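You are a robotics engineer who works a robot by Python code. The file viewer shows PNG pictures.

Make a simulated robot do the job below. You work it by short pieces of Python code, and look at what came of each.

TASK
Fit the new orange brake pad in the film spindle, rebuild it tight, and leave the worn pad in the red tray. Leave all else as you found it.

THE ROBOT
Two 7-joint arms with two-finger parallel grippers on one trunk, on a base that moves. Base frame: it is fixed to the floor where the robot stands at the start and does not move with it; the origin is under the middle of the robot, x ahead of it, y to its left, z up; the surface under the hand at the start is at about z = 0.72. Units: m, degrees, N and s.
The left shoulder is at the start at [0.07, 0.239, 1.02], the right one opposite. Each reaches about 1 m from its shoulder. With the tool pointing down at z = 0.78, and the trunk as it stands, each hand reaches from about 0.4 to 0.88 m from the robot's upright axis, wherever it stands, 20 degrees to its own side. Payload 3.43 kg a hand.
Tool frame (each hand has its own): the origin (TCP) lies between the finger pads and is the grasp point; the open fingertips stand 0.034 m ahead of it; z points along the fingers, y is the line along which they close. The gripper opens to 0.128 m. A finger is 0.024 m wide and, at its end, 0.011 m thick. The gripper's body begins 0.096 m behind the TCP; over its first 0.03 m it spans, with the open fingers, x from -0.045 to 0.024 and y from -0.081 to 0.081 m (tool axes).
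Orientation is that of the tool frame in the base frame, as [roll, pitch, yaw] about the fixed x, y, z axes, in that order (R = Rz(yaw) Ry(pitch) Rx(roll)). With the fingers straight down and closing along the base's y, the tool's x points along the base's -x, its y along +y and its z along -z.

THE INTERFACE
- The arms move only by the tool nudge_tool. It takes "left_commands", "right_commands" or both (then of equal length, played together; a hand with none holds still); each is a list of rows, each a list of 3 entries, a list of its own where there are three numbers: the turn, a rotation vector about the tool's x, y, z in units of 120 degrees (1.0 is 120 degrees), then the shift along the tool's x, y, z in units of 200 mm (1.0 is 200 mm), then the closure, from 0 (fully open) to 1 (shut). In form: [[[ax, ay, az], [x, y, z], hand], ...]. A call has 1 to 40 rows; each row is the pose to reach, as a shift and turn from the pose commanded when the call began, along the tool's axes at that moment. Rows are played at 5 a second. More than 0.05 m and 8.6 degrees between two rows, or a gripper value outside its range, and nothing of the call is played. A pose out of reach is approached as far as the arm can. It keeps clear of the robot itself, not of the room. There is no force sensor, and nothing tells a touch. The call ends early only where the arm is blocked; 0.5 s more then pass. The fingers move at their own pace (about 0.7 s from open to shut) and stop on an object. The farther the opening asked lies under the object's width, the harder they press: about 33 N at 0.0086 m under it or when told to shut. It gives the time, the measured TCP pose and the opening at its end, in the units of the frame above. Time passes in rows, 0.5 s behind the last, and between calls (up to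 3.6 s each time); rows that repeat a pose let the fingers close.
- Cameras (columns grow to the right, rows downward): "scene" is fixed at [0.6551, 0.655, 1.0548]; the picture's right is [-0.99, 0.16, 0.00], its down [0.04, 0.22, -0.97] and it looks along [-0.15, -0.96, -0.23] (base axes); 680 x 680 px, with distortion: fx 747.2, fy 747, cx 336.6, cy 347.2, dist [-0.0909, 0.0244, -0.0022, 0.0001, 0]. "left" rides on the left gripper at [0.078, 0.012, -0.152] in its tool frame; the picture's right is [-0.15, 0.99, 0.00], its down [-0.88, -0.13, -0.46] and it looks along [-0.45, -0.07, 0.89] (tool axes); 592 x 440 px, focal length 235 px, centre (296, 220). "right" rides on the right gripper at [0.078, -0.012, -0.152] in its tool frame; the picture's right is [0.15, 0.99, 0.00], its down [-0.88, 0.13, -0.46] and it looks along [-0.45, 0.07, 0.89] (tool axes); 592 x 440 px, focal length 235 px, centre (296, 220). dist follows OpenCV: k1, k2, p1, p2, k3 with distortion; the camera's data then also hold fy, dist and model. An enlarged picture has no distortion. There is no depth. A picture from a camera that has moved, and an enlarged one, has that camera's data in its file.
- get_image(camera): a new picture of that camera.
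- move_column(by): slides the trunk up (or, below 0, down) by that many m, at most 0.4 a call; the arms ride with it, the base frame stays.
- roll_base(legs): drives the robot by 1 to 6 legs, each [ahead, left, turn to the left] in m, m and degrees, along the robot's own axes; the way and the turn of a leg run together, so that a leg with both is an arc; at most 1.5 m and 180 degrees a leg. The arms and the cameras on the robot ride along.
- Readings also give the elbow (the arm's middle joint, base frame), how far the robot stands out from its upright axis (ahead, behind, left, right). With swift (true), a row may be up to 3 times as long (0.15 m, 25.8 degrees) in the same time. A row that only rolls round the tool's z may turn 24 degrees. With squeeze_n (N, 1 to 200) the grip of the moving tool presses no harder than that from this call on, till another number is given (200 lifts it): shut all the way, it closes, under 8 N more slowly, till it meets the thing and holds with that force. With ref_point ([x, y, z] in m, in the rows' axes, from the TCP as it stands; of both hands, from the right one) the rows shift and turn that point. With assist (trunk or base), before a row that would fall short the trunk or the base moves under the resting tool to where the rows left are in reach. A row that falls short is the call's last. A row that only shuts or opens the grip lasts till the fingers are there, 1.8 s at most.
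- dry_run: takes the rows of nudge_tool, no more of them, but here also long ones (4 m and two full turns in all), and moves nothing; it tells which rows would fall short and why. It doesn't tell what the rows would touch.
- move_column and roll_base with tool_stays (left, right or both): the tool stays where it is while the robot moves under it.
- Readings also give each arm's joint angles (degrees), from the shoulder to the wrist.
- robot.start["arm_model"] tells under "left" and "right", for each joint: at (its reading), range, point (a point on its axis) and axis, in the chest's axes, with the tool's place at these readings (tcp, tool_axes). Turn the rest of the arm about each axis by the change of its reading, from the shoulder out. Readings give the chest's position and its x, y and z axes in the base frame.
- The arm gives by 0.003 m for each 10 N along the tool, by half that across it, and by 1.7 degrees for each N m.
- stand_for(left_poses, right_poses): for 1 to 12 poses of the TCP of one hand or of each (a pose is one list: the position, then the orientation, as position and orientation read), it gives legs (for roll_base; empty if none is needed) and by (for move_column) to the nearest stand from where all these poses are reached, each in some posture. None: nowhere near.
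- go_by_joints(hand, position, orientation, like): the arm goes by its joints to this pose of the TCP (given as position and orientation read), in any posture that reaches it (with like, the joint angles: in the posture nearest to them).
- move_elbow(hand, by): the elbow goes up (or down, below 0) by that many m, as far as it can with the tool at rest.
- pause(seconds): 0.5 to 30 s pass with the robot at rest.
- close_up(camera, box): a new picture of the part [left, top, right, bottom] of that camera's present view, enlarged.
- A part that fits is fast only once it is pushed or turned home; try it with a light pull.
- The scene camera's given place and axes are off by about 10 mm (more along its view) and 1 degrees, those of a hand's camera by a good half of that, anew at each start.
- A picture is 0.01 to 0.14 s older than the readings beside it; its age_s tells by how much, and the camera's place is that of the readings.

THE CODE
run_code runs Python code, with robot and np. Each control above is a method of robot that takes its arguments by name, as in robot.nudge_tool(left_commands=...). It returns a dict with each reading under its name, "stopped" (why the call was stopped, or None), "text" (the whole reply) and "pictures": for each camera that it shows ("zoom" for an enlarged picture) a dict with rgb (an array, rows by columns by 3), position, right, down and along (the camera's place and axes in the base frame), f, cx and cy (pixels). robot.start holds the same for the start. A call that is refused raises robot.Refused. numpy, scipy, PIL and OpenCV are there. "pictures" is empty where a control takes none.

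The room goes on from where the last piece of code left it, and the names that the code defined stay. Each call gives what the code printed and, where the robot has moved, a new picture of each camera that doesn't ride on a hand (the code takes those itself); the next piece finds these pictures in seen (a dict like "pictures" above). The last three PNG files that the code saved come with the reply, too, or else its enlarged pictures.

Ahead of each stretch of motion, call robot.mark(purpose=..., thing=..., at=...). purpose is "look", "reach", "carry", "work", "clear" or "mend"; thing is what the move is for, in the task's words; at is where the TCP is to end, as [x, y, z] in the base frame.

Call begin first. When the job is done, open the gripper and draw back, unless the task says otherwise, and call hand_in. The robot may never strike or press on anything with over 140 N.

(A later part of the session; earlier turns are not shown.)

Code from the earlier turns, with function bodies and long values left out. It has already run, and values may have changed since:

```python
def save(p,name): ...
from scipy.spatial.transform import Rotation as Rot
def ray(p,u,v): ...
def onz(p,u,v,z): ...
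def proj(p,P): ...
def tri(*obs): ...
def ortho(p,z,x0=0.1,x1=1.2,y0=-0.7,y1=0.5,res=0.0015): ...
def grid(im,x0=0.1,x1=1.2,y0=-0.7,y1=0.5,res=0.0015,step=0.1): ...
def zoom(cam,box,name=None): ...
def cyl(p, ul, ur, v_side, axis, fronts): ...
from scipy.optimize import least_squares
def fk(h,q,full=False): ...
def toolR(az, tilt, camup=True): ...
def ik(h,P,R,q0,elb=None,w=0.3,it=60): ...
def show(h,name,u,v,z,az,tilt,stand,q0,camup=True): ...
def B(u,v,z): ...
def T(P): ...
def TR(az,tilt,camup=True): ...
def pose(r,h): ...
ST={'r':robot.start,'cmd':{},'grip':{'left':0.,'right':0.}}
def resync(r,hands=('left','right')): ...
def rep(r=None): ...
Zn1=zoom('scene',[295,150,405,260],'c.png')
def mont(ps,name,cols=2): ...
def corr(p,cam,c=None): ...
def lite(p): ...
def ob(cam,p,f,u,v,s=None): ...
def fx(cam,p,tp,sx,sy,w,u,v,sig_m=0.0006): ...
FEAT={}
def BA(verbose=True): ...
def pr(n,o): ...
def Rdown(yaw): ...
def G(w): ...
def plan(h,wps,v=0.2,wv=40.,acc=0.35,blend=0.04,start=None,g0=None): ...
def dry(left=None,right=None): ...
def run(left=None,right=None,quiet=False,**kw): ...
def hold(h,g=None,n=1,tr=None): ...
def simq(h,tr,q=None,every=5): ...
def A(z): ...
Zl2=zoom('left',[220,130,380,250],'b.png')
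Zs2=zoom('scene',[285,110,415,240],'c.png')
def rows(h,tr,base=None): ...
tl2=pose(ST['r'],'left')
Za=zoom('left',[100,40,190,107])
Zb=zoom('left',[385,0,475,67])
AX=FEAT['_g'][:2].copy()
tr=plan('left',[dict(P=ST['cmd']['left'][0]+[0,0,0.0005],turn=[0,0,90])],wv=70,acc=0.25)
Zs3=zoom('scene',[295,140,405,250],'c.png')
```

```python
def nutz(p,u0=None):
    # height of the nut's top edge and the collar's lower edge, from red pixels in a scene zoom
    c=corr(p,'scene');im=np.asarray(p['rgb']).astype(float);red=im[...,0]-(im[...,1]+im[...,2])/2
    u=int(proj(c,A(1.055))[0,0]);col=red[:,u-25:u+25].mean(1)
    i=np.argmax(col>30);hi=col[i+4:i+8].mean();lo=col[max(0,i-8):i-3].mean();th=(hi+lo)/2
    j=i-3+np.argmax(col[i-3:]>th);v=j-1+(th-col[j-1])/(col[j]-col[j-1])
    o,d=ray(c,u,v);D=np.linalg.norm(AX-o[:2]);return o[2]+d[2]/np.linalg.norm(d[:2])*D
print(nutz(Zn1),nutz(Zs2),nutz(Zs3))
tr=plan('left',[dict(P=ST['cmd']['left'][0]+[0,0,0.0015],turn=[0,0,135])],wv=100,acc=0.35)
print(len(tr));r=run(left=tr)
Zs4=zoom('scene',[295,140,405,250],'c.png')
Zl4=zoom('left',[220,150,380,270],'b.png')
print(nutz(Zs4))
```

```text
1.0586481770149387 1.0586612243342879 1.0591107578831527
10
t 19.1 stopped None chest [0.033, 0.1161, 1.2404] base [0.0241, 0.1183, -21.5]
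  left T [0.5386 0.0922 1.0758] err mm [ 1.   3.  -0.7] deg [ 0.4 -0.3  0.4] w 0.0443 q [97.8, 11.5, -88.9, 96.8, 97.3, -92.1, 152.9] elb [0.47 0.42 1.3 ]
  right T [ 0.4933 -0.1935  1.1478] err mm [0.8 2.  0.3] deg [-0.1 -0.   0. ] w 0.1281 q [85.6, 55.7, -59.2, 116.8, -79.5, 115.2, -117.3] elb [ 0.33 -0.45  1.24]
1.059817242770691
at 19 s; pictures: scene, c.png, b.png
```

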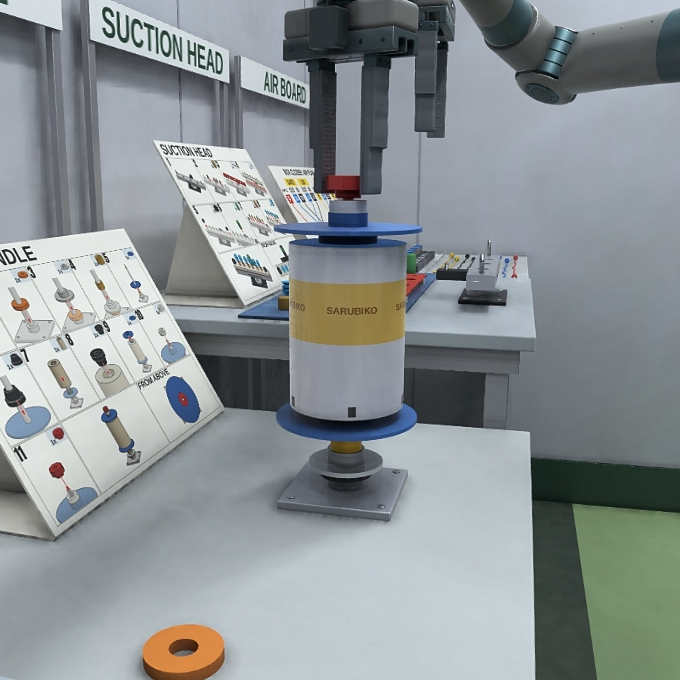

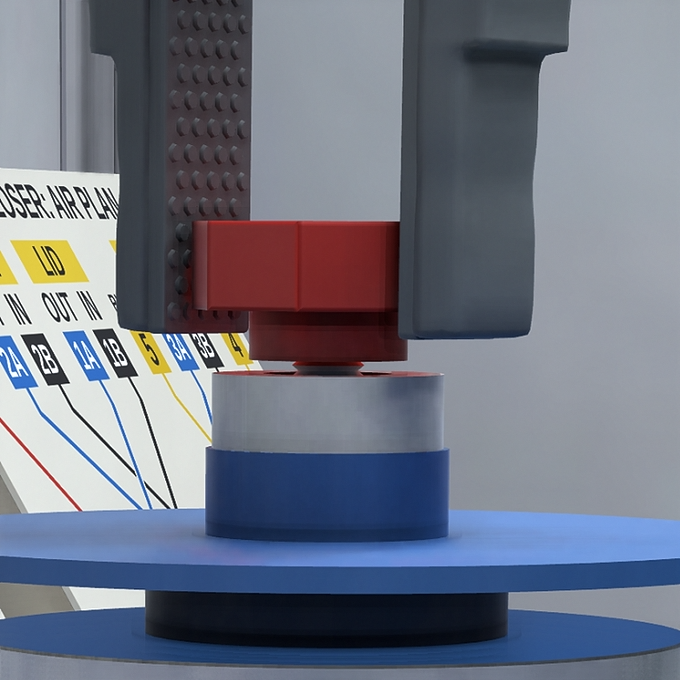

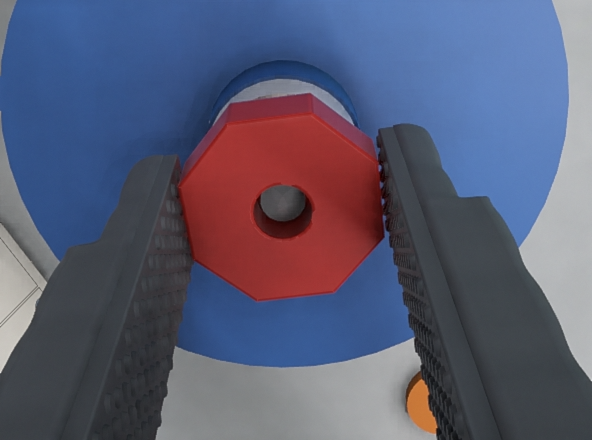

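```python
def hole_center(p):
    # centre of the nut's top face in a hand-camera zoom (centre of its dark/grey hole), as a point on z of the nut's top
    im=np.asarray(p['rgb']).astype(float);red=(im[...,0]-(im[...,1]+im[...,2])/2)>35
    return red
P,R=ST['cmd']['left'];print('cmd',T(P))
r=run(left=hold('left',G(0.060),1),quiet=True)
Za=zoom('left',[220,150,380,270]);ra=ST['r']
tr=plan('left',[dict(P=P-[0,0,0.0005],turn=[0,0,-315])],wv=112,acc=0.5);print(len(tr))
r=run(left=tr)
Zb=zoom('left',[220,150,380,270]);rb=ST['r']
mont([Za,Zb],'a.png')
Zs5=zoom('scene',[295,140,405,250],'c.png');print(nutz(Zs5))
```

```text
cmd [0.5376 0.0892 1.0765]
17
t 23.9 stopped None chest [0.0306, 0.1155, 1.2494] base [0.0242, 0.1183, -21.5]
  left T [0.5364 0.0895 1.0771] err mm [-1.2  0.3  1.1] deg [0.3 0.3 0.3] w 0.0605 q [90.2, 10.8, -80.1, 96.6, 91.4, -100.0, -161.7] elb [0.47 0.42 1.26]
  right T [ 0.4925 -0.1953  1.1479] err mm [0.  0.2 0.4] deg [0. 0. 0.] w 0.1281 q [84.6, 55.9, -59.5, 117.2, -80.4, 114.4, -117.5] elb [ 0.32 -0.45  1.24]
1.0597733821358142
at 24 s; pictures: scene, a.png, c.png
```

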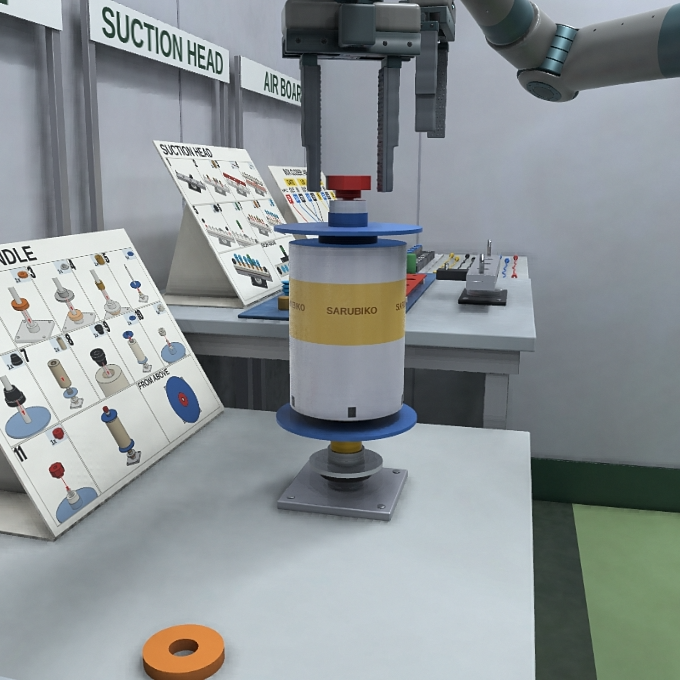

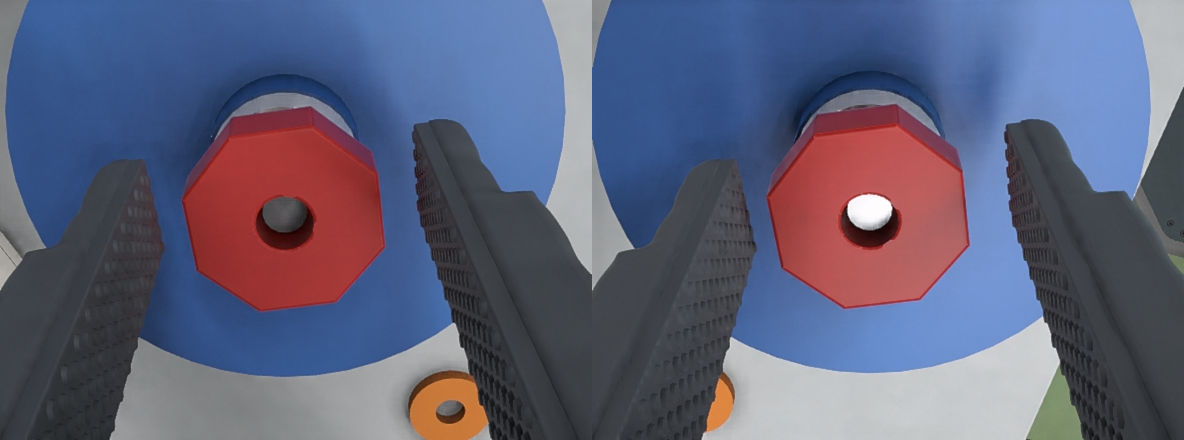

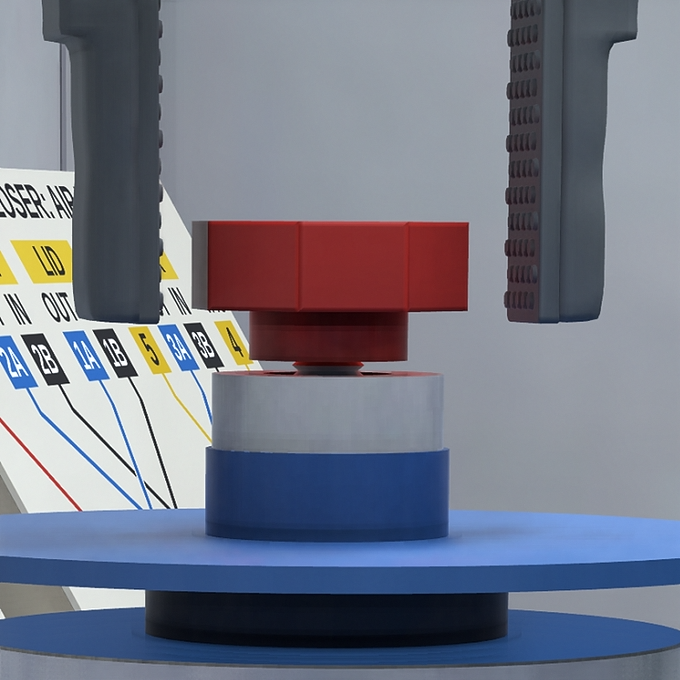

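```python
P,R=ST['cmd']['left']
P=P-[0,0,0.0015]
TURN=[225]
tr=[(P,R,G(0.06)),(P,R,1.0),(P,R,1.0)]
r=run(left=[(P,R,G(0.06))]+[(P,R,1.0)],quiet=True)
tr=plan('left',[dict(P=P+[0,0,0.003],turn=[0,0,315])],wv=112,acc=0.5)
r=run(left=tr);TURN.append(315)
Zs6=zoom('scene',[295,140,405,250],'c.png');print(sum(TURN),nutz(Zs6)-1.05865,(nutz(Zs6)-1.05865)/sum(TURN)*360)
```

```text
t 28.9 stopped None chest [0.0321, 0.116, 1.2455] base [0.0242, 0.1182, -21.5]
  left T [0.5377 0.0906 1.0779] err mm [0.  1.4 0.4] deg [-0.1  0.1 -0.1] w 0.0446 q [93.1, 11.3, -83.1, 96.5, 93.8, -97.0, 152.7] elb [0.47 0.42 1.27]
  right T [ 0.4926 -0.1953  1.1479] err mm [0.1 0.2 0.4] deg [0. 0. 0.] w 0.1281 q [85.0, 55.8, -59.2, 116.9, -80.0, 114.9, -117.4] elb [ 0.32 -0.45  1.24]
540 0.002743901030763718 0.0018292673538424786
at 29 s; pictures: scene, c.png
```

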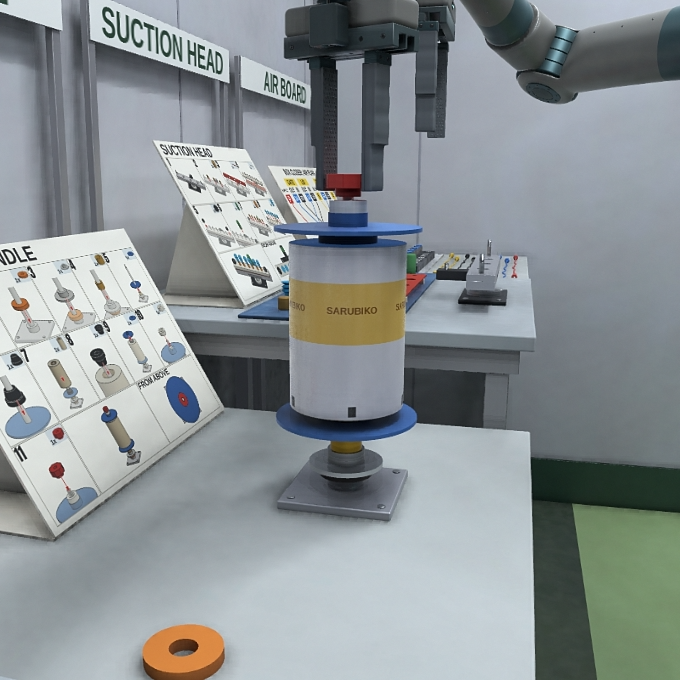

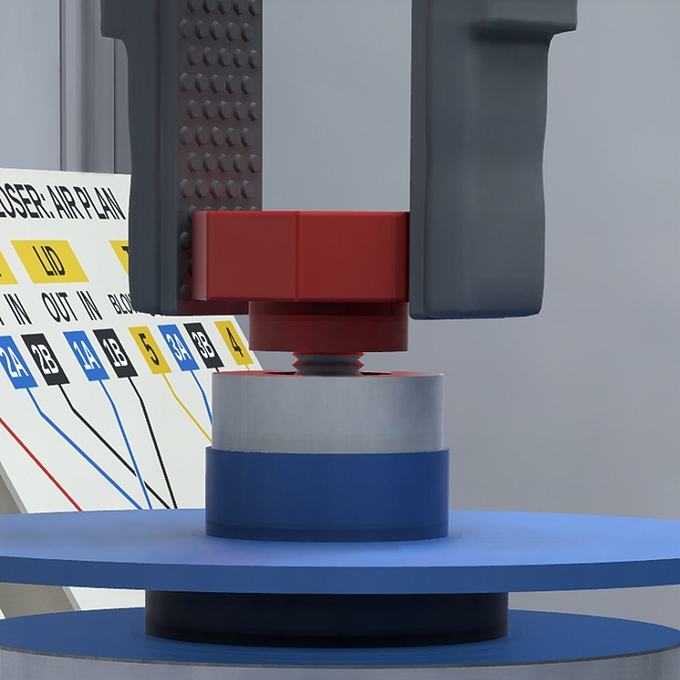

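```python
PITCH=0.00175;Z0=1.05865
def unscrew_cycle():
    P,R=ST['cmd']['left']
    zn=Z0+0.0001+PITCH*sum(TURN)/360
    Pg=np.array([P[0],P[1],zn+0.0145])
    tr=hold('left',G(0.060),1)
    t2=plan('left',[dict(P=Pg,turn=[0,0,-315])],wv=112,acc=0.5,g0=G(0.060))
    tr=tr+t2;tr+=hold('left',None,1,tr)+hold('left',1.0,1,tr)
    r=run(left=tr,quiet=True)
    if r['stopped']: return None
    tr=plan('left',[dict(P=Pg+[0,0,0.0035],turn=[0,0,315])],wv=112,acc=0.5)
    r=run(left=tr,quiet=True);TURN.append(315)
    if r['stopped']: return None
    p=zoom('scene',[295,140,405,250],'c.png');ex=nutz(p)-Z0-0.0001-PITCH*sum(TURN)/360
    print(sum(TURN),'rise %.4f extra %.4f'%(nutz(p)-Z0,ex),r['left_grip_width'],r['left_joint angles'][6]);return ex
for i in range(3):
    ex=unscrew_cycle()
    if ex is None or abs(ex)>0.0005: break
rep()
```

```text
855 rise 0.0043 extra 0.0001 0.0446 152.7
1170 rise 0.0059 extra 0.0001 0.0446 153.4
1485 rise 0.0090 extra 0.0017 0.0447 152.9
t 57.2 stopped None chest [0.0317, 0.1167, 1.2464] base [0.0242, 0.1183, -21.5]
  left T [0.5382 0.09   1.0819] err mm [ 0.5  0.7 -0.5] deg [0.2 0.1 0.1] w 0.0447 q [93.2, 11.1, -82.6, 96.4, 93.9, -97.7, 152.9] elb [0.47 0.42 1.27]
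  right T [ 0.4932 -0.1957  1.1479] err mm [ 0.7 -0.2  0.4] deg [0. 0. 0.] w 0.1281 q [84.9, 55.8, -59.2, 117.0, -80.0, 114.8, -117.4] elb [ 0.32 -0.45  1.24]
at 57 s; pictures: scene, c.png
```

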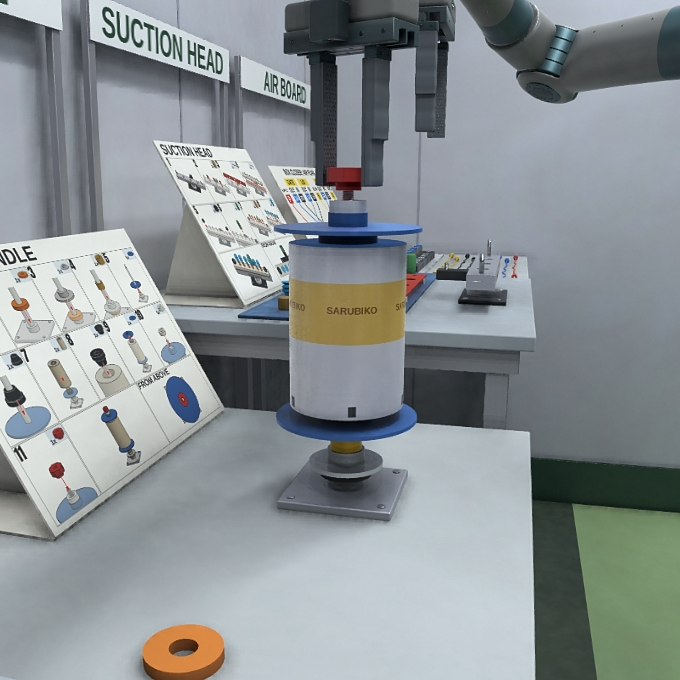

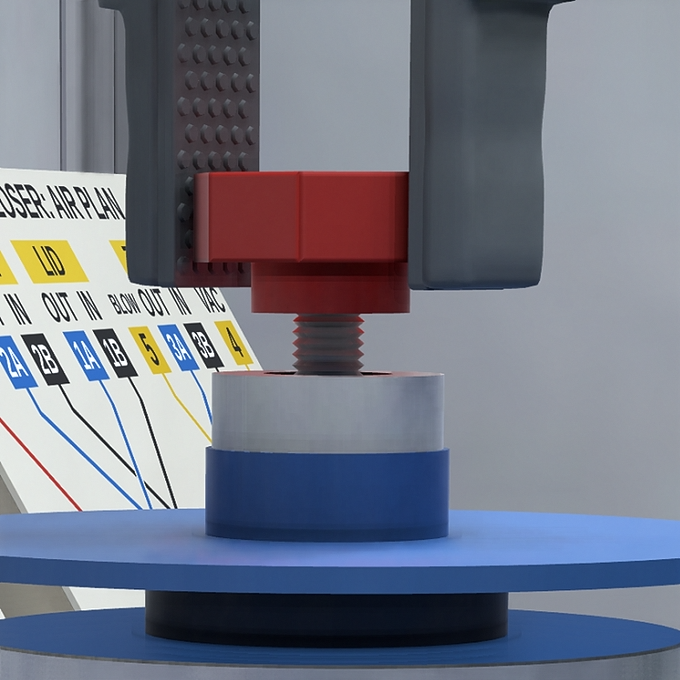

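```python
NUT_OFF=ST['cmd']['left']
P,R=NUT_OFF
PN=B(0.69,0.335,0.7562)
robot.mark(purpose='carry',thing='red nut',at=PN.tolist())
tr=plan('left',[dict(P=P+[0,0,0.04],v=0.06,b=0.02),dict(P=B(0.66,0.29,1.09),b=0.08),dict(P=PN+[0,0,0.10],b=0.06),dict(P=PN+[0,0,0.02],b=0.005),dict(P=PN+[0,0,0.004],v=0.05)],v=0.22)
print(len(tr));simq('left',tr,every=6);dry(left=tr)
r=run(left=tr)
Zs7=zoom('scene',[295,140,405,250],'c.png')
uv=proj(corr(seen['scene'],'scene'),PN-[0,0,0.03])[0];print(uv)
Zs8=zoom('scene',[max(0,uv[0]-55),min(570,uv[1]-55),max(110,uv[0]+55),min(680,uv[1]+55)],'b.png')
L3=robot.get_image(camera='left')['pictures']['left'];save(L3,'a.png')
```

```text
18
0 [0.538 0.089 1.089] err 0.000 mar 21 [ 99.  11. -90.  95.  99. -91. 151.] [0.47 0.42 1.31]
6 [0.623 0.229 1.1  ] err 0.000 mar 29 [ 106.   24. -101.   88.  104.  -86.  130.] [0.44 0.51 1.35]
12 [0.686 0.329 0.885] err 0.000 mar 36 [ 82.  28. -96.  74.  86. -79. 114.] [0.43 0.54 1.19]
17 [0.69  0.335 0.76 ] err 0.000 mar 40 [ 68.  24. -87.  62.  75. -75. 107.] [0.42 0.51 1.09]
every row is in reach
t 61.3 stopped None chest [0.0318, 0.1161, 1.25] base [0.0242, 0.1183, -21.5]
  left T [0.69   0.3348 0.7611] err mm [ 0.  -0.2  0.9] deg [-0.1  0.1  0.2] w 0.0444 q [68.6, 24.5, -89.8, 63.0, 76.2, -73.4, 107.7] elb [0.42 0.51 1.1 ]
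  right T [ 0.4932 -0.1956  1.148 ] err mm [ 0.7 -0.1  0.5] deg [0. 0. 0.] w 0.1281 q [84.5, 56.0, -59.3, 117.2, -80.4, 114.4, -117.5] elb [ 0.32 -0.45  1.24]
[103.1019 578.9225]
at 61 s; pictures: scene, c.png, b.png, a.png
```

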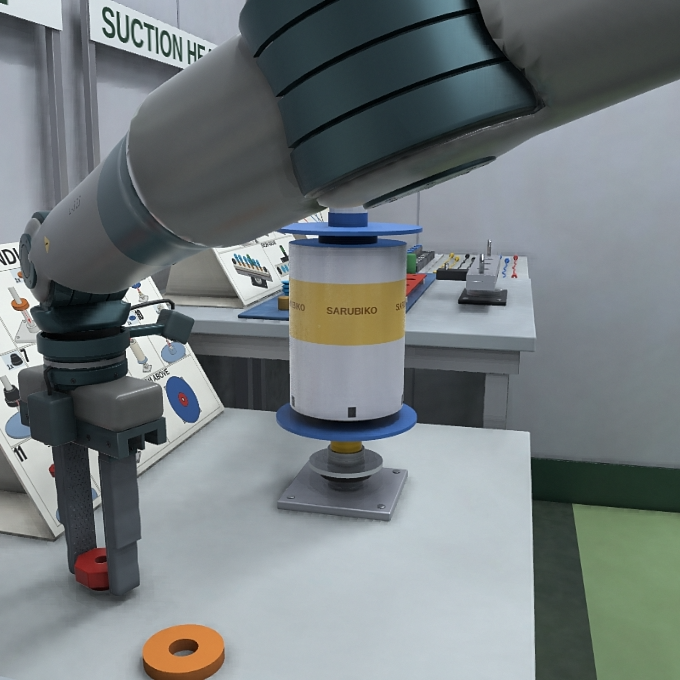

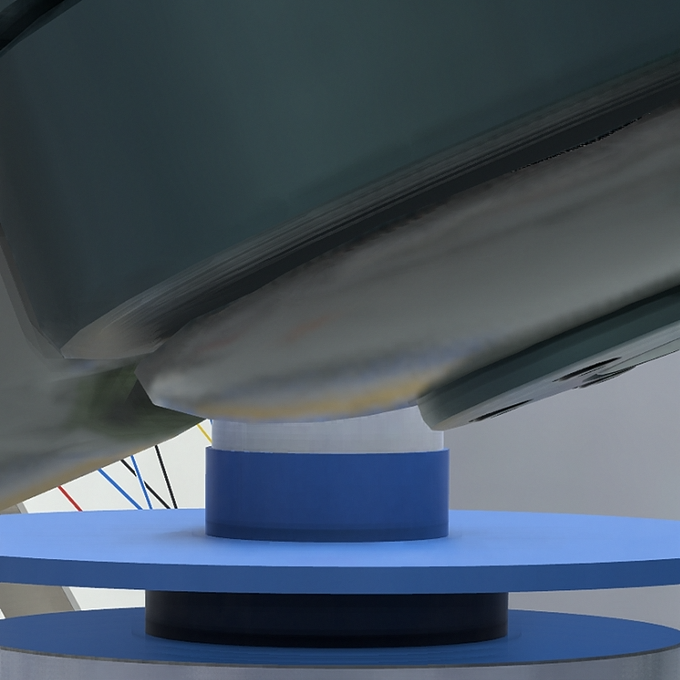

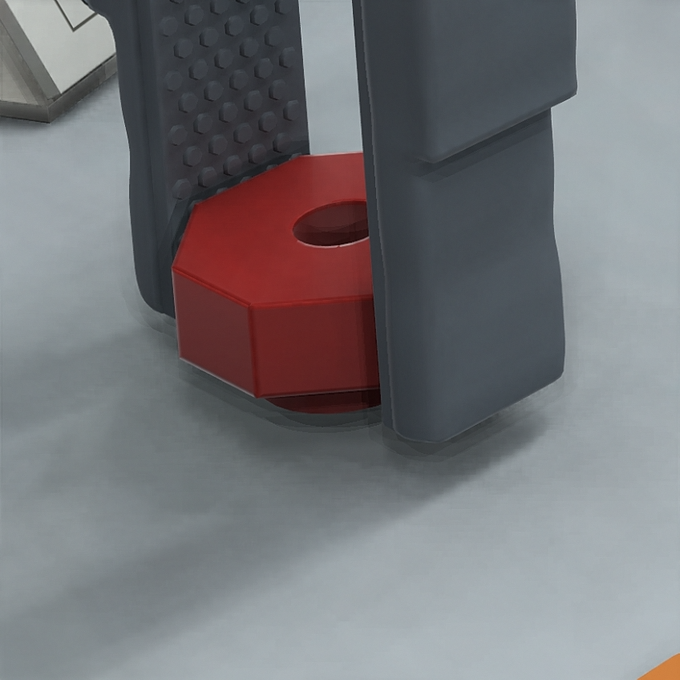

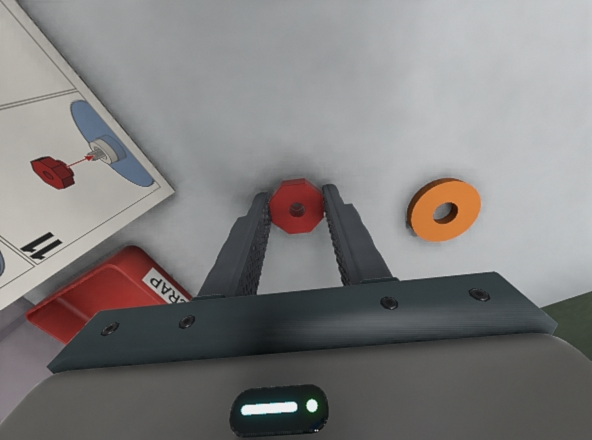

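```python
Zlp3=zoom('left',[395,170,495,245],'a.png')
def fit_circle(p,cam,pts,z=None,x0=None,R=None):
    """fit a horizontal circle to image points. Fix z or R."""
    c=corr(p,cam);rays=[ray(c,u,v) for u,v in pts];o=rays[0][0];D=np.array([r[1] for r in rays])
    def f(x):
        zz=x[2] if z is None else z;rr=x[2] if R is None else R
        Q=o+D*((zz-o[2])/D[:,2])[:,None];return np.linalg.norm(Q[:,:2]-x[:2],axis=1)-rr
    zz=z if z is not None else x0
    Q=o+D*((zz-o[2])/D[:,2])[:,None]
    s=least_squares(f,np.r_[Q[:,:2].mean(0),x0 if z is None else 0.02],loss='soft_l1',f_scale=0.0003)
    return np.r_[s.x[:2],z if z is not None else s.x[2]],(s.x[2] if R is None else R),np.std(s.fun)
print(T(onz(corr(L3,'left'),445.3,213,0.729)))
```

```text
[0.5815 0.4074 0.729 ]
at 61 s; pictures: a.png
```

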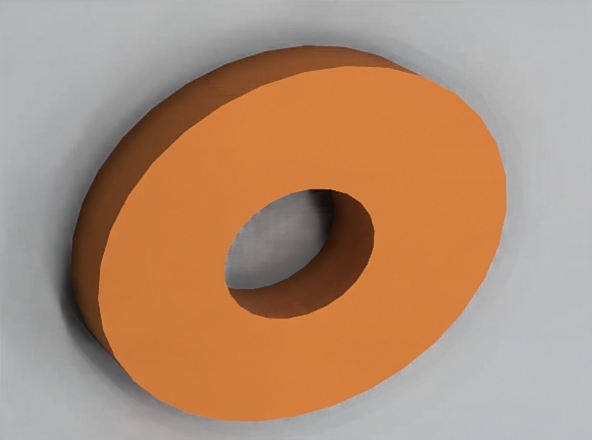

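```python
P,R=ST['cmd']['left']
tr=plan('left',[dict(P=PN)],v=0.03,acc=0.1);tr+=hold('left',None,1,tr)+hold('left',G(0.062),1,tr)
r=run(left=tr,quiet=True);NUT_PARK=ST['cmd']['left']
Zln=zoom('left',[220,150,380,270],'a.png')
robot.mark(purpose='reach',thing='upper blue flange with the white spacer',at=A(1.044).tolist())
tr=plan('left',[dict(P=PN+[0,0,0.08],v=0.15,b=0.04),dict(P=B(0.66,0.29,1.09),b=0.08),dict(P=A(1.115),b=0.03),dict(P=A(1.075),b=0.005),dict(P=A(1.0442),v=0.06)],v=0.22)
print(len(tr));dry(left=tr)
r=run(left=tr)
Zs9=zoom('scene',[295,140,405,250],'c.png')
Zl9=zoom('left',[220,150,380,270],'b.png')
```

```text
19
every row is in reach
t 66.9 stopped None chest [0.0305, 0.1156, 1.2462] base [0.0242, 0.1183, -21.5]
  left T [0.5379 0.0879 1.0449] err mm [ 0.2 -1.4  0.7] deg [-0.   0.2  0.2] w 0.0621 q [89.7, 11.3, -84.1, 97.0, 90.4, -95.7, 153.0] elb [0.47 0.42 1.25]
  right T [ 0.4932 -0.1958  1.1479] err mm [ 0.7 -0.4  0.4] deg [0. 0. 0.] w 0.1281 q [84.9, 55.9, -59.4, 117.1, -80.1, 114.6, -117.4] elb [ 0.32 -0.45  1.24]
at 67 s; pictures: scene, a.png, c.png, b.png
```

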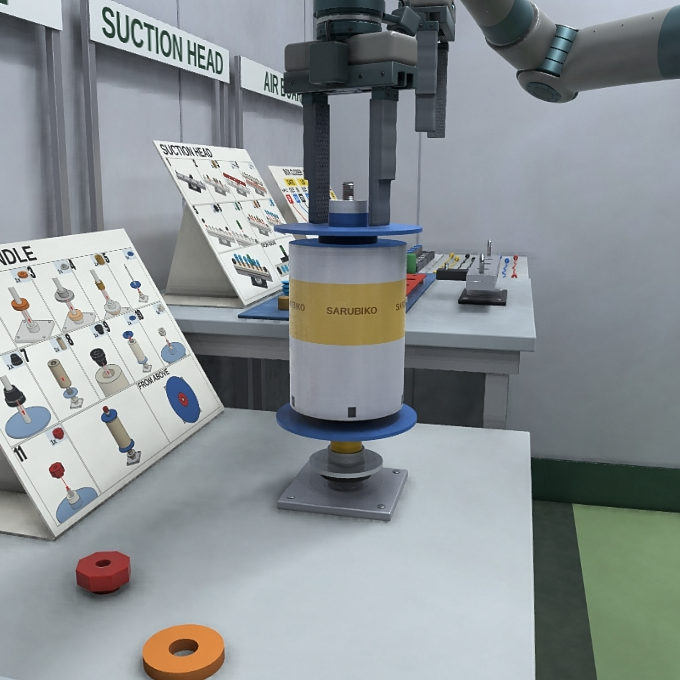

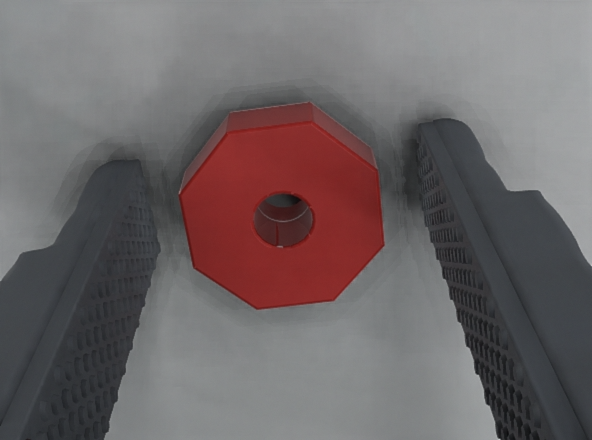

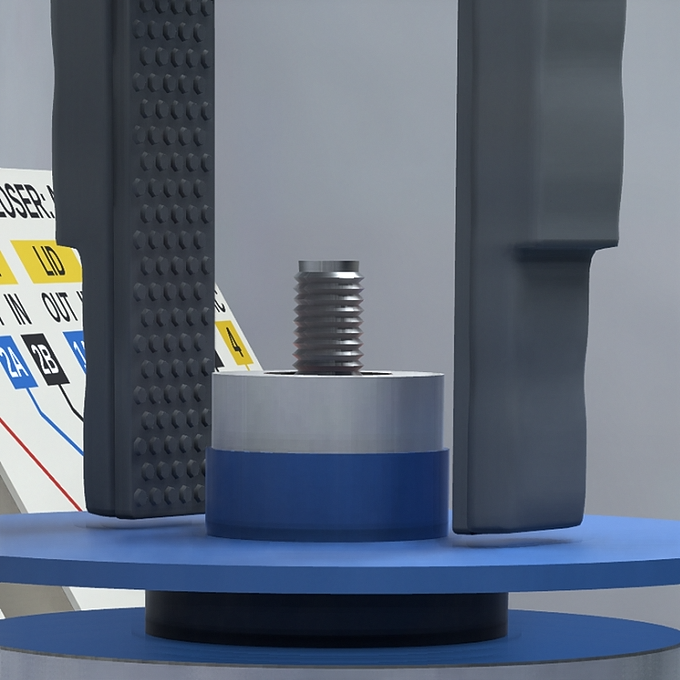

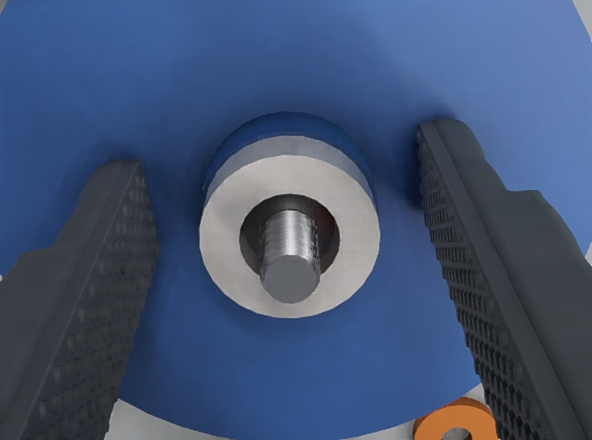

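```python
def in_tool(p,h,u,v,zt=None,r=None,z=None):
    """point of a hand picture in the tool frame (free of reading noise); zt: plane offset along world z from TCP"""
    r=r or ST['r'];P,R=pose(r,h);o,d=ray(corr(p,h),u,v)
    X=o+d*(P[2]+zt-o[2])/d[2];return X-P
print('spacer',T(in_tool(Zl9,'left',289.5,236,1.0355-1.0452)),'stud',T(in_tool(Zl9,'left',290,278,1.0535-1.0452)))
print('stud z',cyl(corr(Zs9,'scene'),298,359,265,AX,[260]),cyl(corr(Zs9,'scene'),294,363,300,AX,[260]))
r=run(left=hold('left',1.0,1))
Zl10=zoom('left',[220,150,380,270]);UF_ON=ST['cmd']['left']
P,R=UF_ON
PF=B(0.685,0.492,P[2]-(1.0055-0.7195)-0.0005)
robot.mark(purpose='carry',thing='upper blue flange with the white spacer',at=PF.tolist())
tr=plan('left',[dict(P=P+[0,0,0.068],v=0.06)],acc=0.2)
r=run(left=tr)
Zs11=zoom('scene',[295,140,405,250],'c.png')
Zl11=zoom('left',[220,150,380,270]);mont([Zl10,Zl11],'b.png')
```

```text
spacer [-0.0014  0.0023 -0.0097] stud [-0.0012  0.0026  0.0083]
stud z (np.float64(0.01), np.float64(0.0), [np.float64(1.0535)]) (np.float64(0.0113), np.float64(-0.0), [np.float64(1.0535)])
t 67.8 stopped None chest [0.03, 0.1158, 1.2462] base [0.0241, 0.1183, -21.5]
  left T [0.5377 0.0876 1.045 ] err mm [ 0.1 -1.6  0.8] deg [0.1 0.3 0.1] w 0.0389 q [89.7, 11.2, -84.2, 96.8, 90.5, -95.8, 152.8] elb [0.47 0.42 1.25]
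  right T [ 0.4928 -0.1949  1.1477] err mm [0.3 0.6 0.2] deg [0. 0. 0.] w 0.1281 q [84.9, 55.9, -59.4, 117.0, -80.2, 114.6, -117.5] elb [ 0.32 -0.45  1.24]
t 69.8 stopped None chest [0.0315, 0.1159, 1.2463] base [0.0242, 0.1183, -21.5]
  left T [0.5368 0.0887 1.1118] err mm [-0.8 -0.5 -0.4] deg [0.2 0.2 0.1] w 0.0389 q [95.5, 10.9, -81.1, 95.3, 96.4, -99.4, 152.6] elb [0.47 0.42 1.3 ]
  right T [ 0.4931 -0.195   1.1476] err mm [0.6 0.5 0.1] deg [0. 0. 0.] w 0.1281 q [85.0, 55.8, -59.4, 117.0, -80.0, 114.7, -117.4] elb [ 0.32 -0.45  1.24]
at 70 s; pictures: scene, c.png, b.png
```

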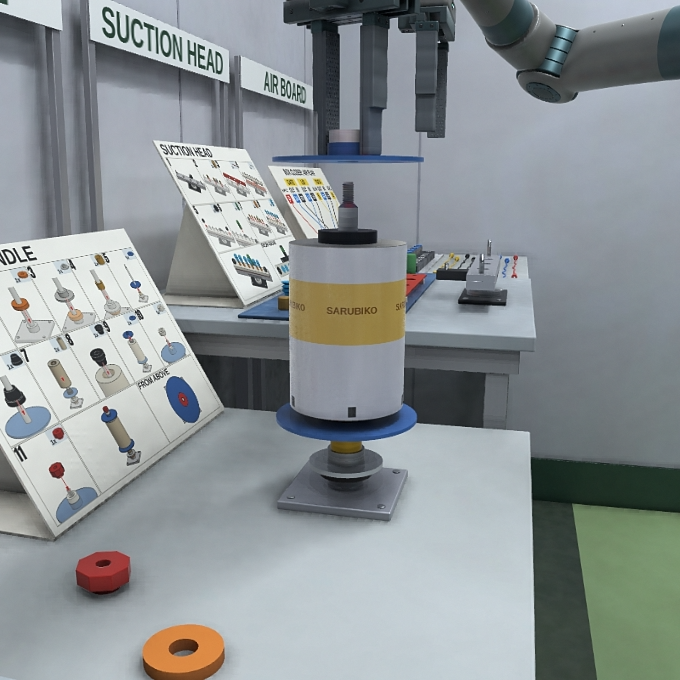

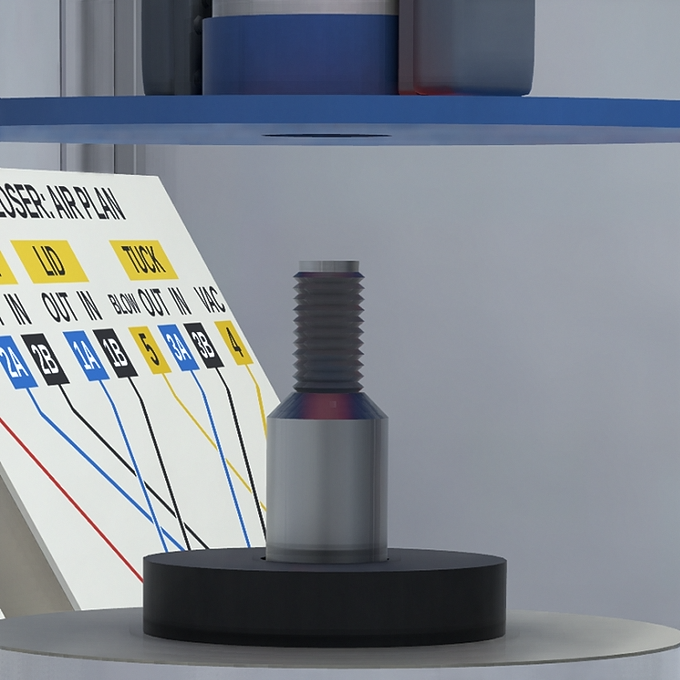

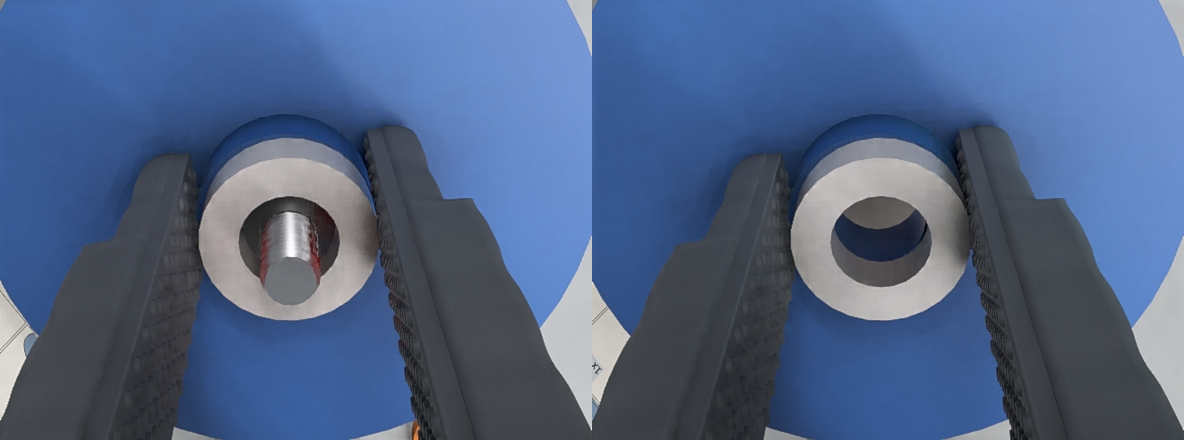

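```python
P,R=ST['cmd']['left']
PF=B(0.70,0.49,PF[2])
robot.mark(purpose='carry',thing='upper blue flange with the white spacer',at=PF.tolist())
tr=plan('left',[dict(P=B(0.64,0.36,1.10),b=0.10),dict(P=PF+[0,0,0.11],b=0.07),dict(P=PF+[0,0,0.02],b=0.005),dict(P=PF,v=0.035)],v=0.22)
print(len(tr));dry(left=tr)
tr+=hold('left',None,1,tr)
r=run(left=tr)
Zl12=zoom('left',[220,150,380,270])
robot.mark(purpose='clear',thing='upper blue flange with the white spacer',at=(PF+[0,0,0.1]).tolist())
r=run(left=hold('left',G(0.062),1),quiet=True);UF_PARK=ST['cmd']['left']
Zl13=zoom('left',[220,150,380,270]);mont([Zl12,Zl13],'b.png')
L4=robot.get_image(camera='left')['pictures']['left'];save(L4,'a.png')
```

```text
20
every row is in reach
t 74.4 stopped None chest [0.0308, 0.1177, 1.2494] base [0.0242, 0.1183, -21.5]
  left T [0.6996 0.4919 0.7597] err mm [-0.4  1.9  2. ] deg [-0.1  0.1 -0. ] w 0.0389 q [67.3, 33.7, -86.0, 55.2, 79.2, -72.2, 89.7] elb [0.39 0.58 1.11]
  right T [ 0.4908 -0.1948  1.1475] err mm [-1.7  0.7  0. ] deg [0. 0. 0.] w 0.1281 q [84.7, 56.0, -59.5, 117.1, -80.3, 114.4, -117.6] elb [ 0.32 -0.45  1.24]
at 75 s; pictures: scene, b.png, a.png
```

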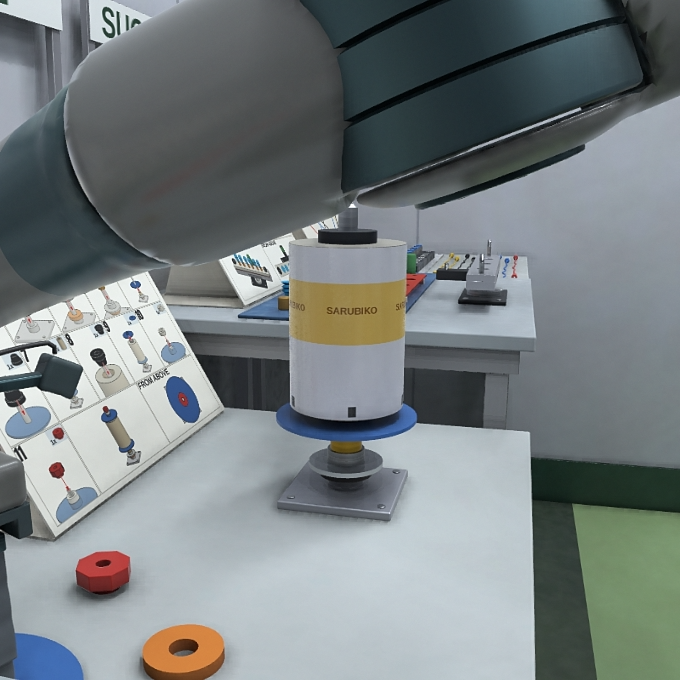

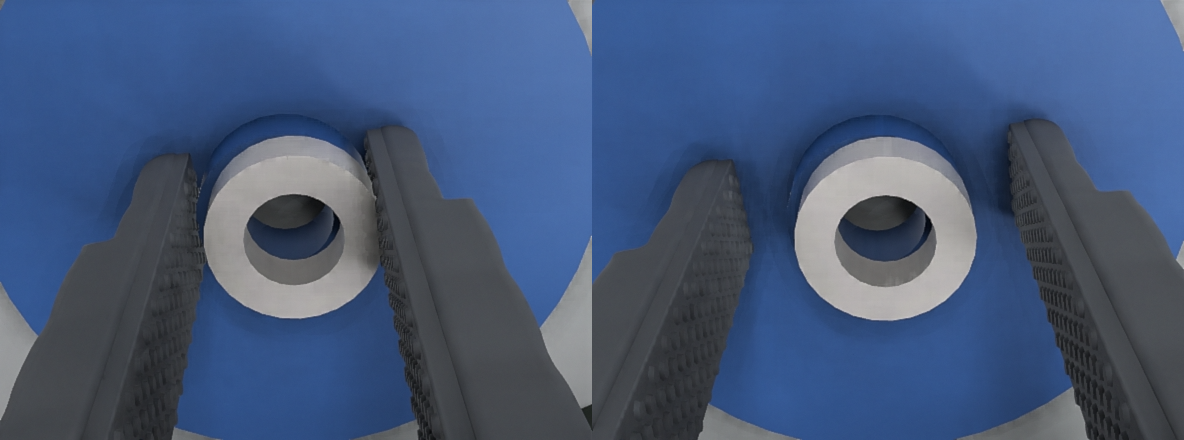

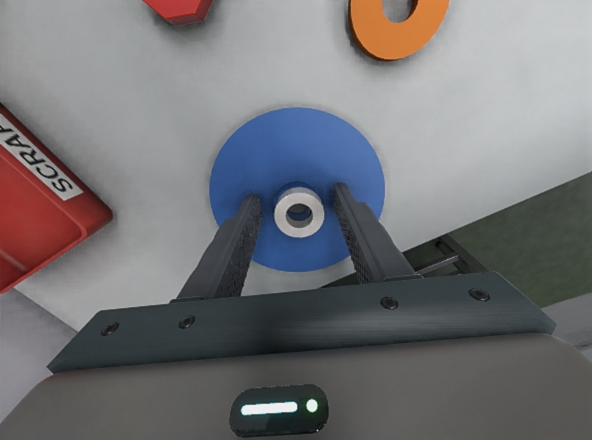

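```python
AT=T(A(0))[:2]
def side(center,zc,az,tilt,delta=0.008,back=0.0):
    """TCP pose for a side grasp: fingertip's lowest corner at height zc, delta past the axis at centre (table u,v)."""
    t=np.radians(tilt);a=np.radians(az);d=np.array([np.cos(a),np.sin(a)])
    h=0.034*np.cos(t)-0.012*np.sin(t)-delta+back
    return B(*(np.array(center)-d*h),zc+0.034*np.sin(t)+0.012*np.cos(t)),TR(az,tilt)
def W(p,**k): return dict(P=p[0],R=p[1],**k)
def up(p,dz): return (p[0]+[0,0,dz],p[1])
PD=(0.565,0.275)
for az in [-40,-50]:
    ready=side(AT,0.79,az,22,back=0.17);g=side(AT,0.760,az,22)
    t1=plan('left',[dict(P=PF+[0,0,0.09],v=0.15),W(ready)],v=0.2)
    t2=plan('left',[W(g),W(up(g,0.32)),W(up(side(PD,0.726,-25,22),0.33)),W(side(PD,0.726,-25,22))],start=ready,blend=0.01)
    print('az',az);q=simq('left',t1+t2,every=8);dry(left=t1+t2)
def rollpose(center,z,az,tilt=12,back=0.):
    a=np.radians(az);return B(center[0]-back*np.cos(a),center[1]-back*np.sin(a),z),TR(az,tilt)
PRK=(0.695,-0.08)
for az in [85]:
    t1=plan('right',[W(rollpose(AT,0.94,az,back=0.13)),W(rollpose(AT,0.94,az)),W(rollpose(AT,1.19,az)),W(rollpose(PRK,1.19,65)),W(rollpose(PRK,0.836,65))],blend=0.01)
    print('right',az);q=simq('right',t1,every=6);dry(right=t1)
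```

```text
az -40
0 [0.7   0.49  0.765] err 0.000 mar 42 [ 67.  33. -84.  54.  78. -73.  89.] [0.39 0.57 1.1 ]
8 [0.561 0.363 0.832] err 0.000 mar 31 [ 48.  55. -66. 106.  74. -54. 141.] [0.25 0.7  1.08]
16 [0.393 0.211 0.814] err 0.000 mar 14 [-25.   0.  -3. 130.  46. -53. 131.] [-0.11  0.36  0.85]
24 [0.523 0.101 0.876] err 0.000 mar 11 [ -5. -12. -12. 121.  25. -62. 143.] [0.05 0.27 0.83]
32 [0.536 0.193 1.092] err 0.000 mar 1 [  20.  -15.   -2.  143.   18. -102.  161.] [0.22 0.25 0.87]
40 [0.548 0.283 0.851] err 0.000 mar 14 [ -5.  -9.   9. 122.  34. -61. 139.] [0.04 0.3  0.82]
44 [0.548 0.283 0.75 ] err 0.000 mar 18 [ -8.  -5.   6. 107.  43. -45. 129.] [0.02 0.33 0.82]
left hand would fall short: row 16 (row 16: the arm would meet the robot's body; short by 0.021 m and 0.0 degrees; another posture of the arm reaches the last pose; with assist the robot looks for a place from which the rows are in reach)
az -50
0 [0.7   0.49  0.764] err 0.000 mar 42 [ 67.  33. -84.  54.  78. -73.  89.] [0.39 0.57 1.1 ]
8 [0.573 0.375 0.833] err 0.000 mar 42 [ 51.  54. -68. 101.  82. -56. 130.] [0.26 0.69 1.08]
16 [0.416 0.234 0.814] err 0.000 mar 19 [-17.  17.  -8. 125.  58. -50. 134.] [-0.05  0.48  0.85]
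24 [0.525 0.104 0.875] err 0.000 mar 17 [  0.  -6. -11. 119.  37. -66. 140.] [0.08 0.31 0.82]
32 [0.537 0.194 1.092] err 0.000 mar 3 [  22.  -12.   -1.  141.   26. -103.  162.] [0.23 0.28 0.87]
40 [0.548 0.283 0.851] err 0.000 mar 14 [ -5.  -9.   9. 122.  34. -61. 139.] [0.04 0.3  0.82]
44 [0.548 0.283 0.75 ] err 0.000 mar 18 [ -8.  -5.   6. 107.  43. -45. 129.] [0.02 0.33 0.82]
every row is in reach
right 85
0 [ 0.493 -0.193  1.145] err 0.000 mar 9 [  95.   58.  -74.  116.  -78.  106. -119.] [ 0.31 -0.46  1.28]
6 [ 0.505 -0.138  1.07 ] err 0.000 mar 32 [  91.   60.  -89.  104.  -58.   83. -107.] [ 0.3  -0.46  1.26]
12 [ 0.519 -0.075  0.987] err 0.000 mar 44 [ 63.  61. -77. 100. -41.  59. -97.] [ 0.27 -0.47  1.15]
18 [0.536 0.067 0.94 ] err 0.000 mar 41 [ 48.  48. -71. 103. -40.  32. -85.] [ 0.29 -0.41  1.05]
24 [0.538 0.089 1.157] err 0.000 mar 28 [ 73.  51. -75. 116. -49.  28. -51.] [ 0.34 -0.43  1.17]
30 [ 0.678 -0.062  1.19 ] err 0.000 mar 47 [ 72.  57. -65.  97. -46.  36. -53.] [ 0.31 -0.46  1.18]
36 [ 0.695 -0.08   0.975] err 0.000 mar 60 [ 47.  50. -55.  84. -41.  38. -80.] [ 0.29 -0.42  1.06]
41 [ 0.695 -0.08   0.836] err 0.000 mar 62 [ 36.  39. -47.  66. -42.  46. -97.] [ 0.28 -0.36  0.98]
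every row is in reach
at 75 s; pictures: scene
```

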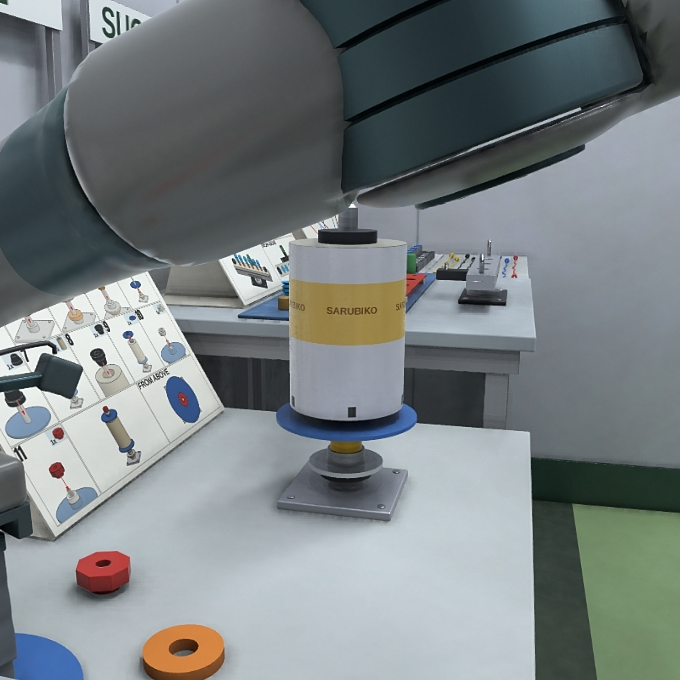

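```python
LAZ=-55
ready=side(AT,0.785,LAZ,22,back=0.16)
robot.mark(purpose='clear',thing='upper blue flange; on toward the brake disc',at=ready[0].tolist())
t1=plan('left',[dict(P=PF+[0,0,0.10],v=0.15,b=0.05),W(ready,g=G(0.064))],v=0.2)
dry(left=t1);r=run(left=t1)
L5=robot.get_image(camera='left')['pictures']['left'];save(L5,'a.png')
```

```text
every row is in reach
t 79.4 stopped None chest [0.0293, 0.1188, 1.2498] base [0.0242, 0.1183, -21.5]
  left T [0.4334 0.2347 0.8099] err mm [-1.6 -1.2  1. ] deg [ 0.1 -0.2  0.2] w 0.0638 q [4.2, 48.3, -46.1, 121.3, 42.9, -18.1, 171.0] elb [0.08 0.67 0.95]
  right T [ 0.4913 -0.1945  1.1484] err mm [-1.2  1.   0.9] deg [0. 0. 0.] w 0.1281 q [84.5, 55.9, -59.6, 116.9, -80.6, 114.3, -117.8] elb [ 0.32 -0.45  1.25]
at 79 s; pictures: scene, a.png
```

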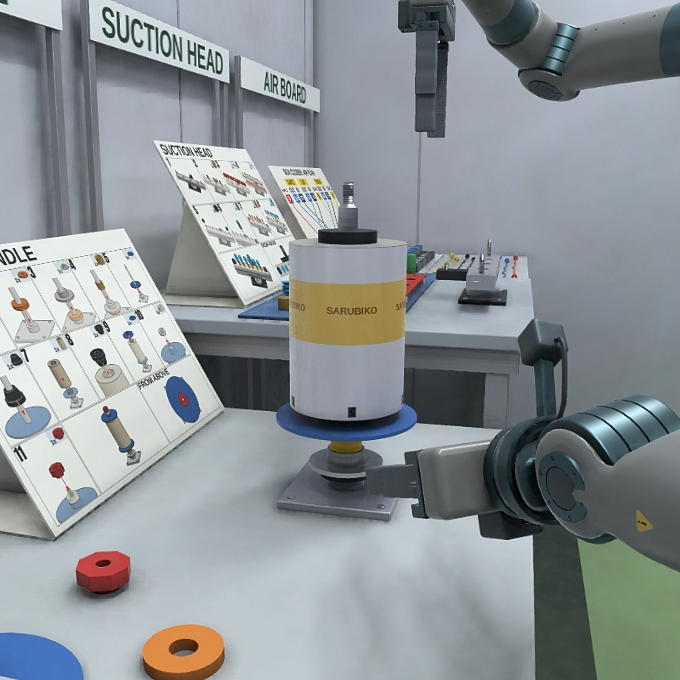

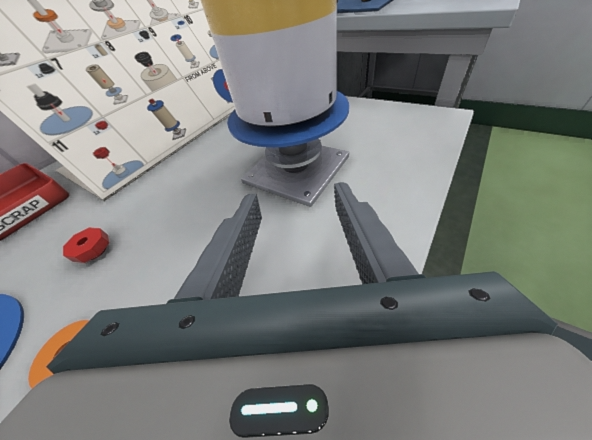

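```python
def swivel(h,pts):
    S,E,Wr=pts[1],pts[3],pts[5];d=(Wr-S)/np.linalg.norm(Wr-S);o=np.cross([0,0,1],d);o/=np.linalg.norm(o)
    dn=np.cross(o,d);dn=dn if dn[2]<0 else -dn
    if h=='right':o=-o
    return np.degrees(np.arctan2((E-S)@dn,(E-S)@o))
def iksw(h,p,sw,q0,dz=0):
    r=ST['r'];C=np.array(r['chest position'])+[0,0,dz];Ac=np.array(r['chest axes']).T
    P=Ac.T@(p[0]-C);R=Ac.T@p[1]
    def f(q):
        pp,rr,pts,_=fk(h,q,True);return np.r_[P-pp,0.3*Rot.from_matrix(R@rr.T).as_rotvec(),(swivel(h,pts)-sw)*0.003]
    s=least_squares(f,q0);return s.x,np.abs(s.fun).max(),T(C+Ac@fk(h,s.x,True)[2][3])
q0=np.array(ST['r']['left_joint angles']);print('swivel now',swivel('left',fk('left',q0,True)[2]))
for dz in [0,-0.12]:
  for az in [-55,-70,-90]:
    for sw in [0,25,50]:
        q=np.array([20,30,-45,110,70,-40,130.]);s=''
        for z in [0.745,0.92,1.07]:
            q,e,el=iksw('left',side(AT,z,az,22),sw,q,dz);s+=' | '+' '.join('%4.0f'%x for x in q)+('!' if e>1e-3 else ' ')
        print(dz,az,'%2d'%sw,s)
```

```text
swivel now 19.403500803213923
0 -55  0  |   50   34 -102  102  141   23   96  |   65   39  -99  124  177   34   72  |   82   40  -93  133  202   41   66 
0 -55 25  |   30   33  -72  102    9  -17  212  |   41   37  -68  124   23  -38  212  |   57   36  -63  133   37  -54  217 
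0 -55 50  |   13   24  -46  102   45  -27  159  |   23   25  -42  124   37  -51  182  |   39   23  -39  133   43  -70  196 
0 -70  0  |   51   34  -97   94   23    2  209  |   66   41  -95  115   37  -13  209  |   82   43  -92  124   54  -22  209 
0 -70 25  |   32   32  -67   94   89  -20  129  |   42   38  -63  115   64  -32  170  |   57   38  -59  124   66  -43  187 
0 -70 50  |   17   23  -41   94   78  -40  124  |   25   26  -37  115   65  -53  156  |   40   25  -35  124   66  -65  175 
0 -90  0  |   54   30  -94   79  151  -31   76  |   68   38  -93  101  135  -26  107  |   83   41  -91  109  131  -29  127 
0 -90 25  |   38   28  -65   79  117  -44   96  |   47   34  -62  101  106  -45  126  |   61   36  -59  109  106  -48  144 
0 -90 50  |   26   19  -40   79   95  -61  102  |   33   23  -36  101   90  -66  129  |   45   24  -34  109   92  -70  148 
-0.12 -55  0  |   60   38 -100  118  -12  -30  257  |   78   40  -95  132   17  -40  247  |   96   40  -88  134   43  -43  242 
-0.12 -55 25  |   37   36  -69  118   19  -32  210  |   53   36  -64  132   34  -51  216  |   72   34  -58  134   51  -62  221 
-0.12 -55 50  |   19   26  -43  118   37  -43  176  |   35   24  -39  132   41  -66  193  |   56   20  -35  134   52  -81  205 
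-0.12 -70  0  |   61   40  -96  110   33   -9  208  |   79   43  -93  123   50  -20  209  |   96   43  -89  125   74  -26  205 
-0.12 -70 25  |   38   36  -64  110   67  -28  161  |   54   38  -60  123   65  -41  184  |   72   38  -57  125   75  -49  194 
-0.12 -70 50  |   22   25  -38  110   67  -48  147  |   37   25  -35  123   65  -63  171  |   56   24  -33  125   72  -72  187 
-0.12 -90  0  |   63   36  -93   96  139  -27   98  |   80   41  -91  108  130  -28  124  |   95   41  -89  110  136  -33  136 
-0.12 -90 25  |   44   33  -63   96  108  -44  117  |   58   36  -60  108  105  -48  141  |   73   36  -58  110  111  -52  154 
-0.12 -90 50  |   30   22  -37   96   91  -64  121  |   42   24  -35  108   92  -70  145  |   59   23  -33  110   97  -74  160
at 79 s; pictures: none, as the robot has not moved
```

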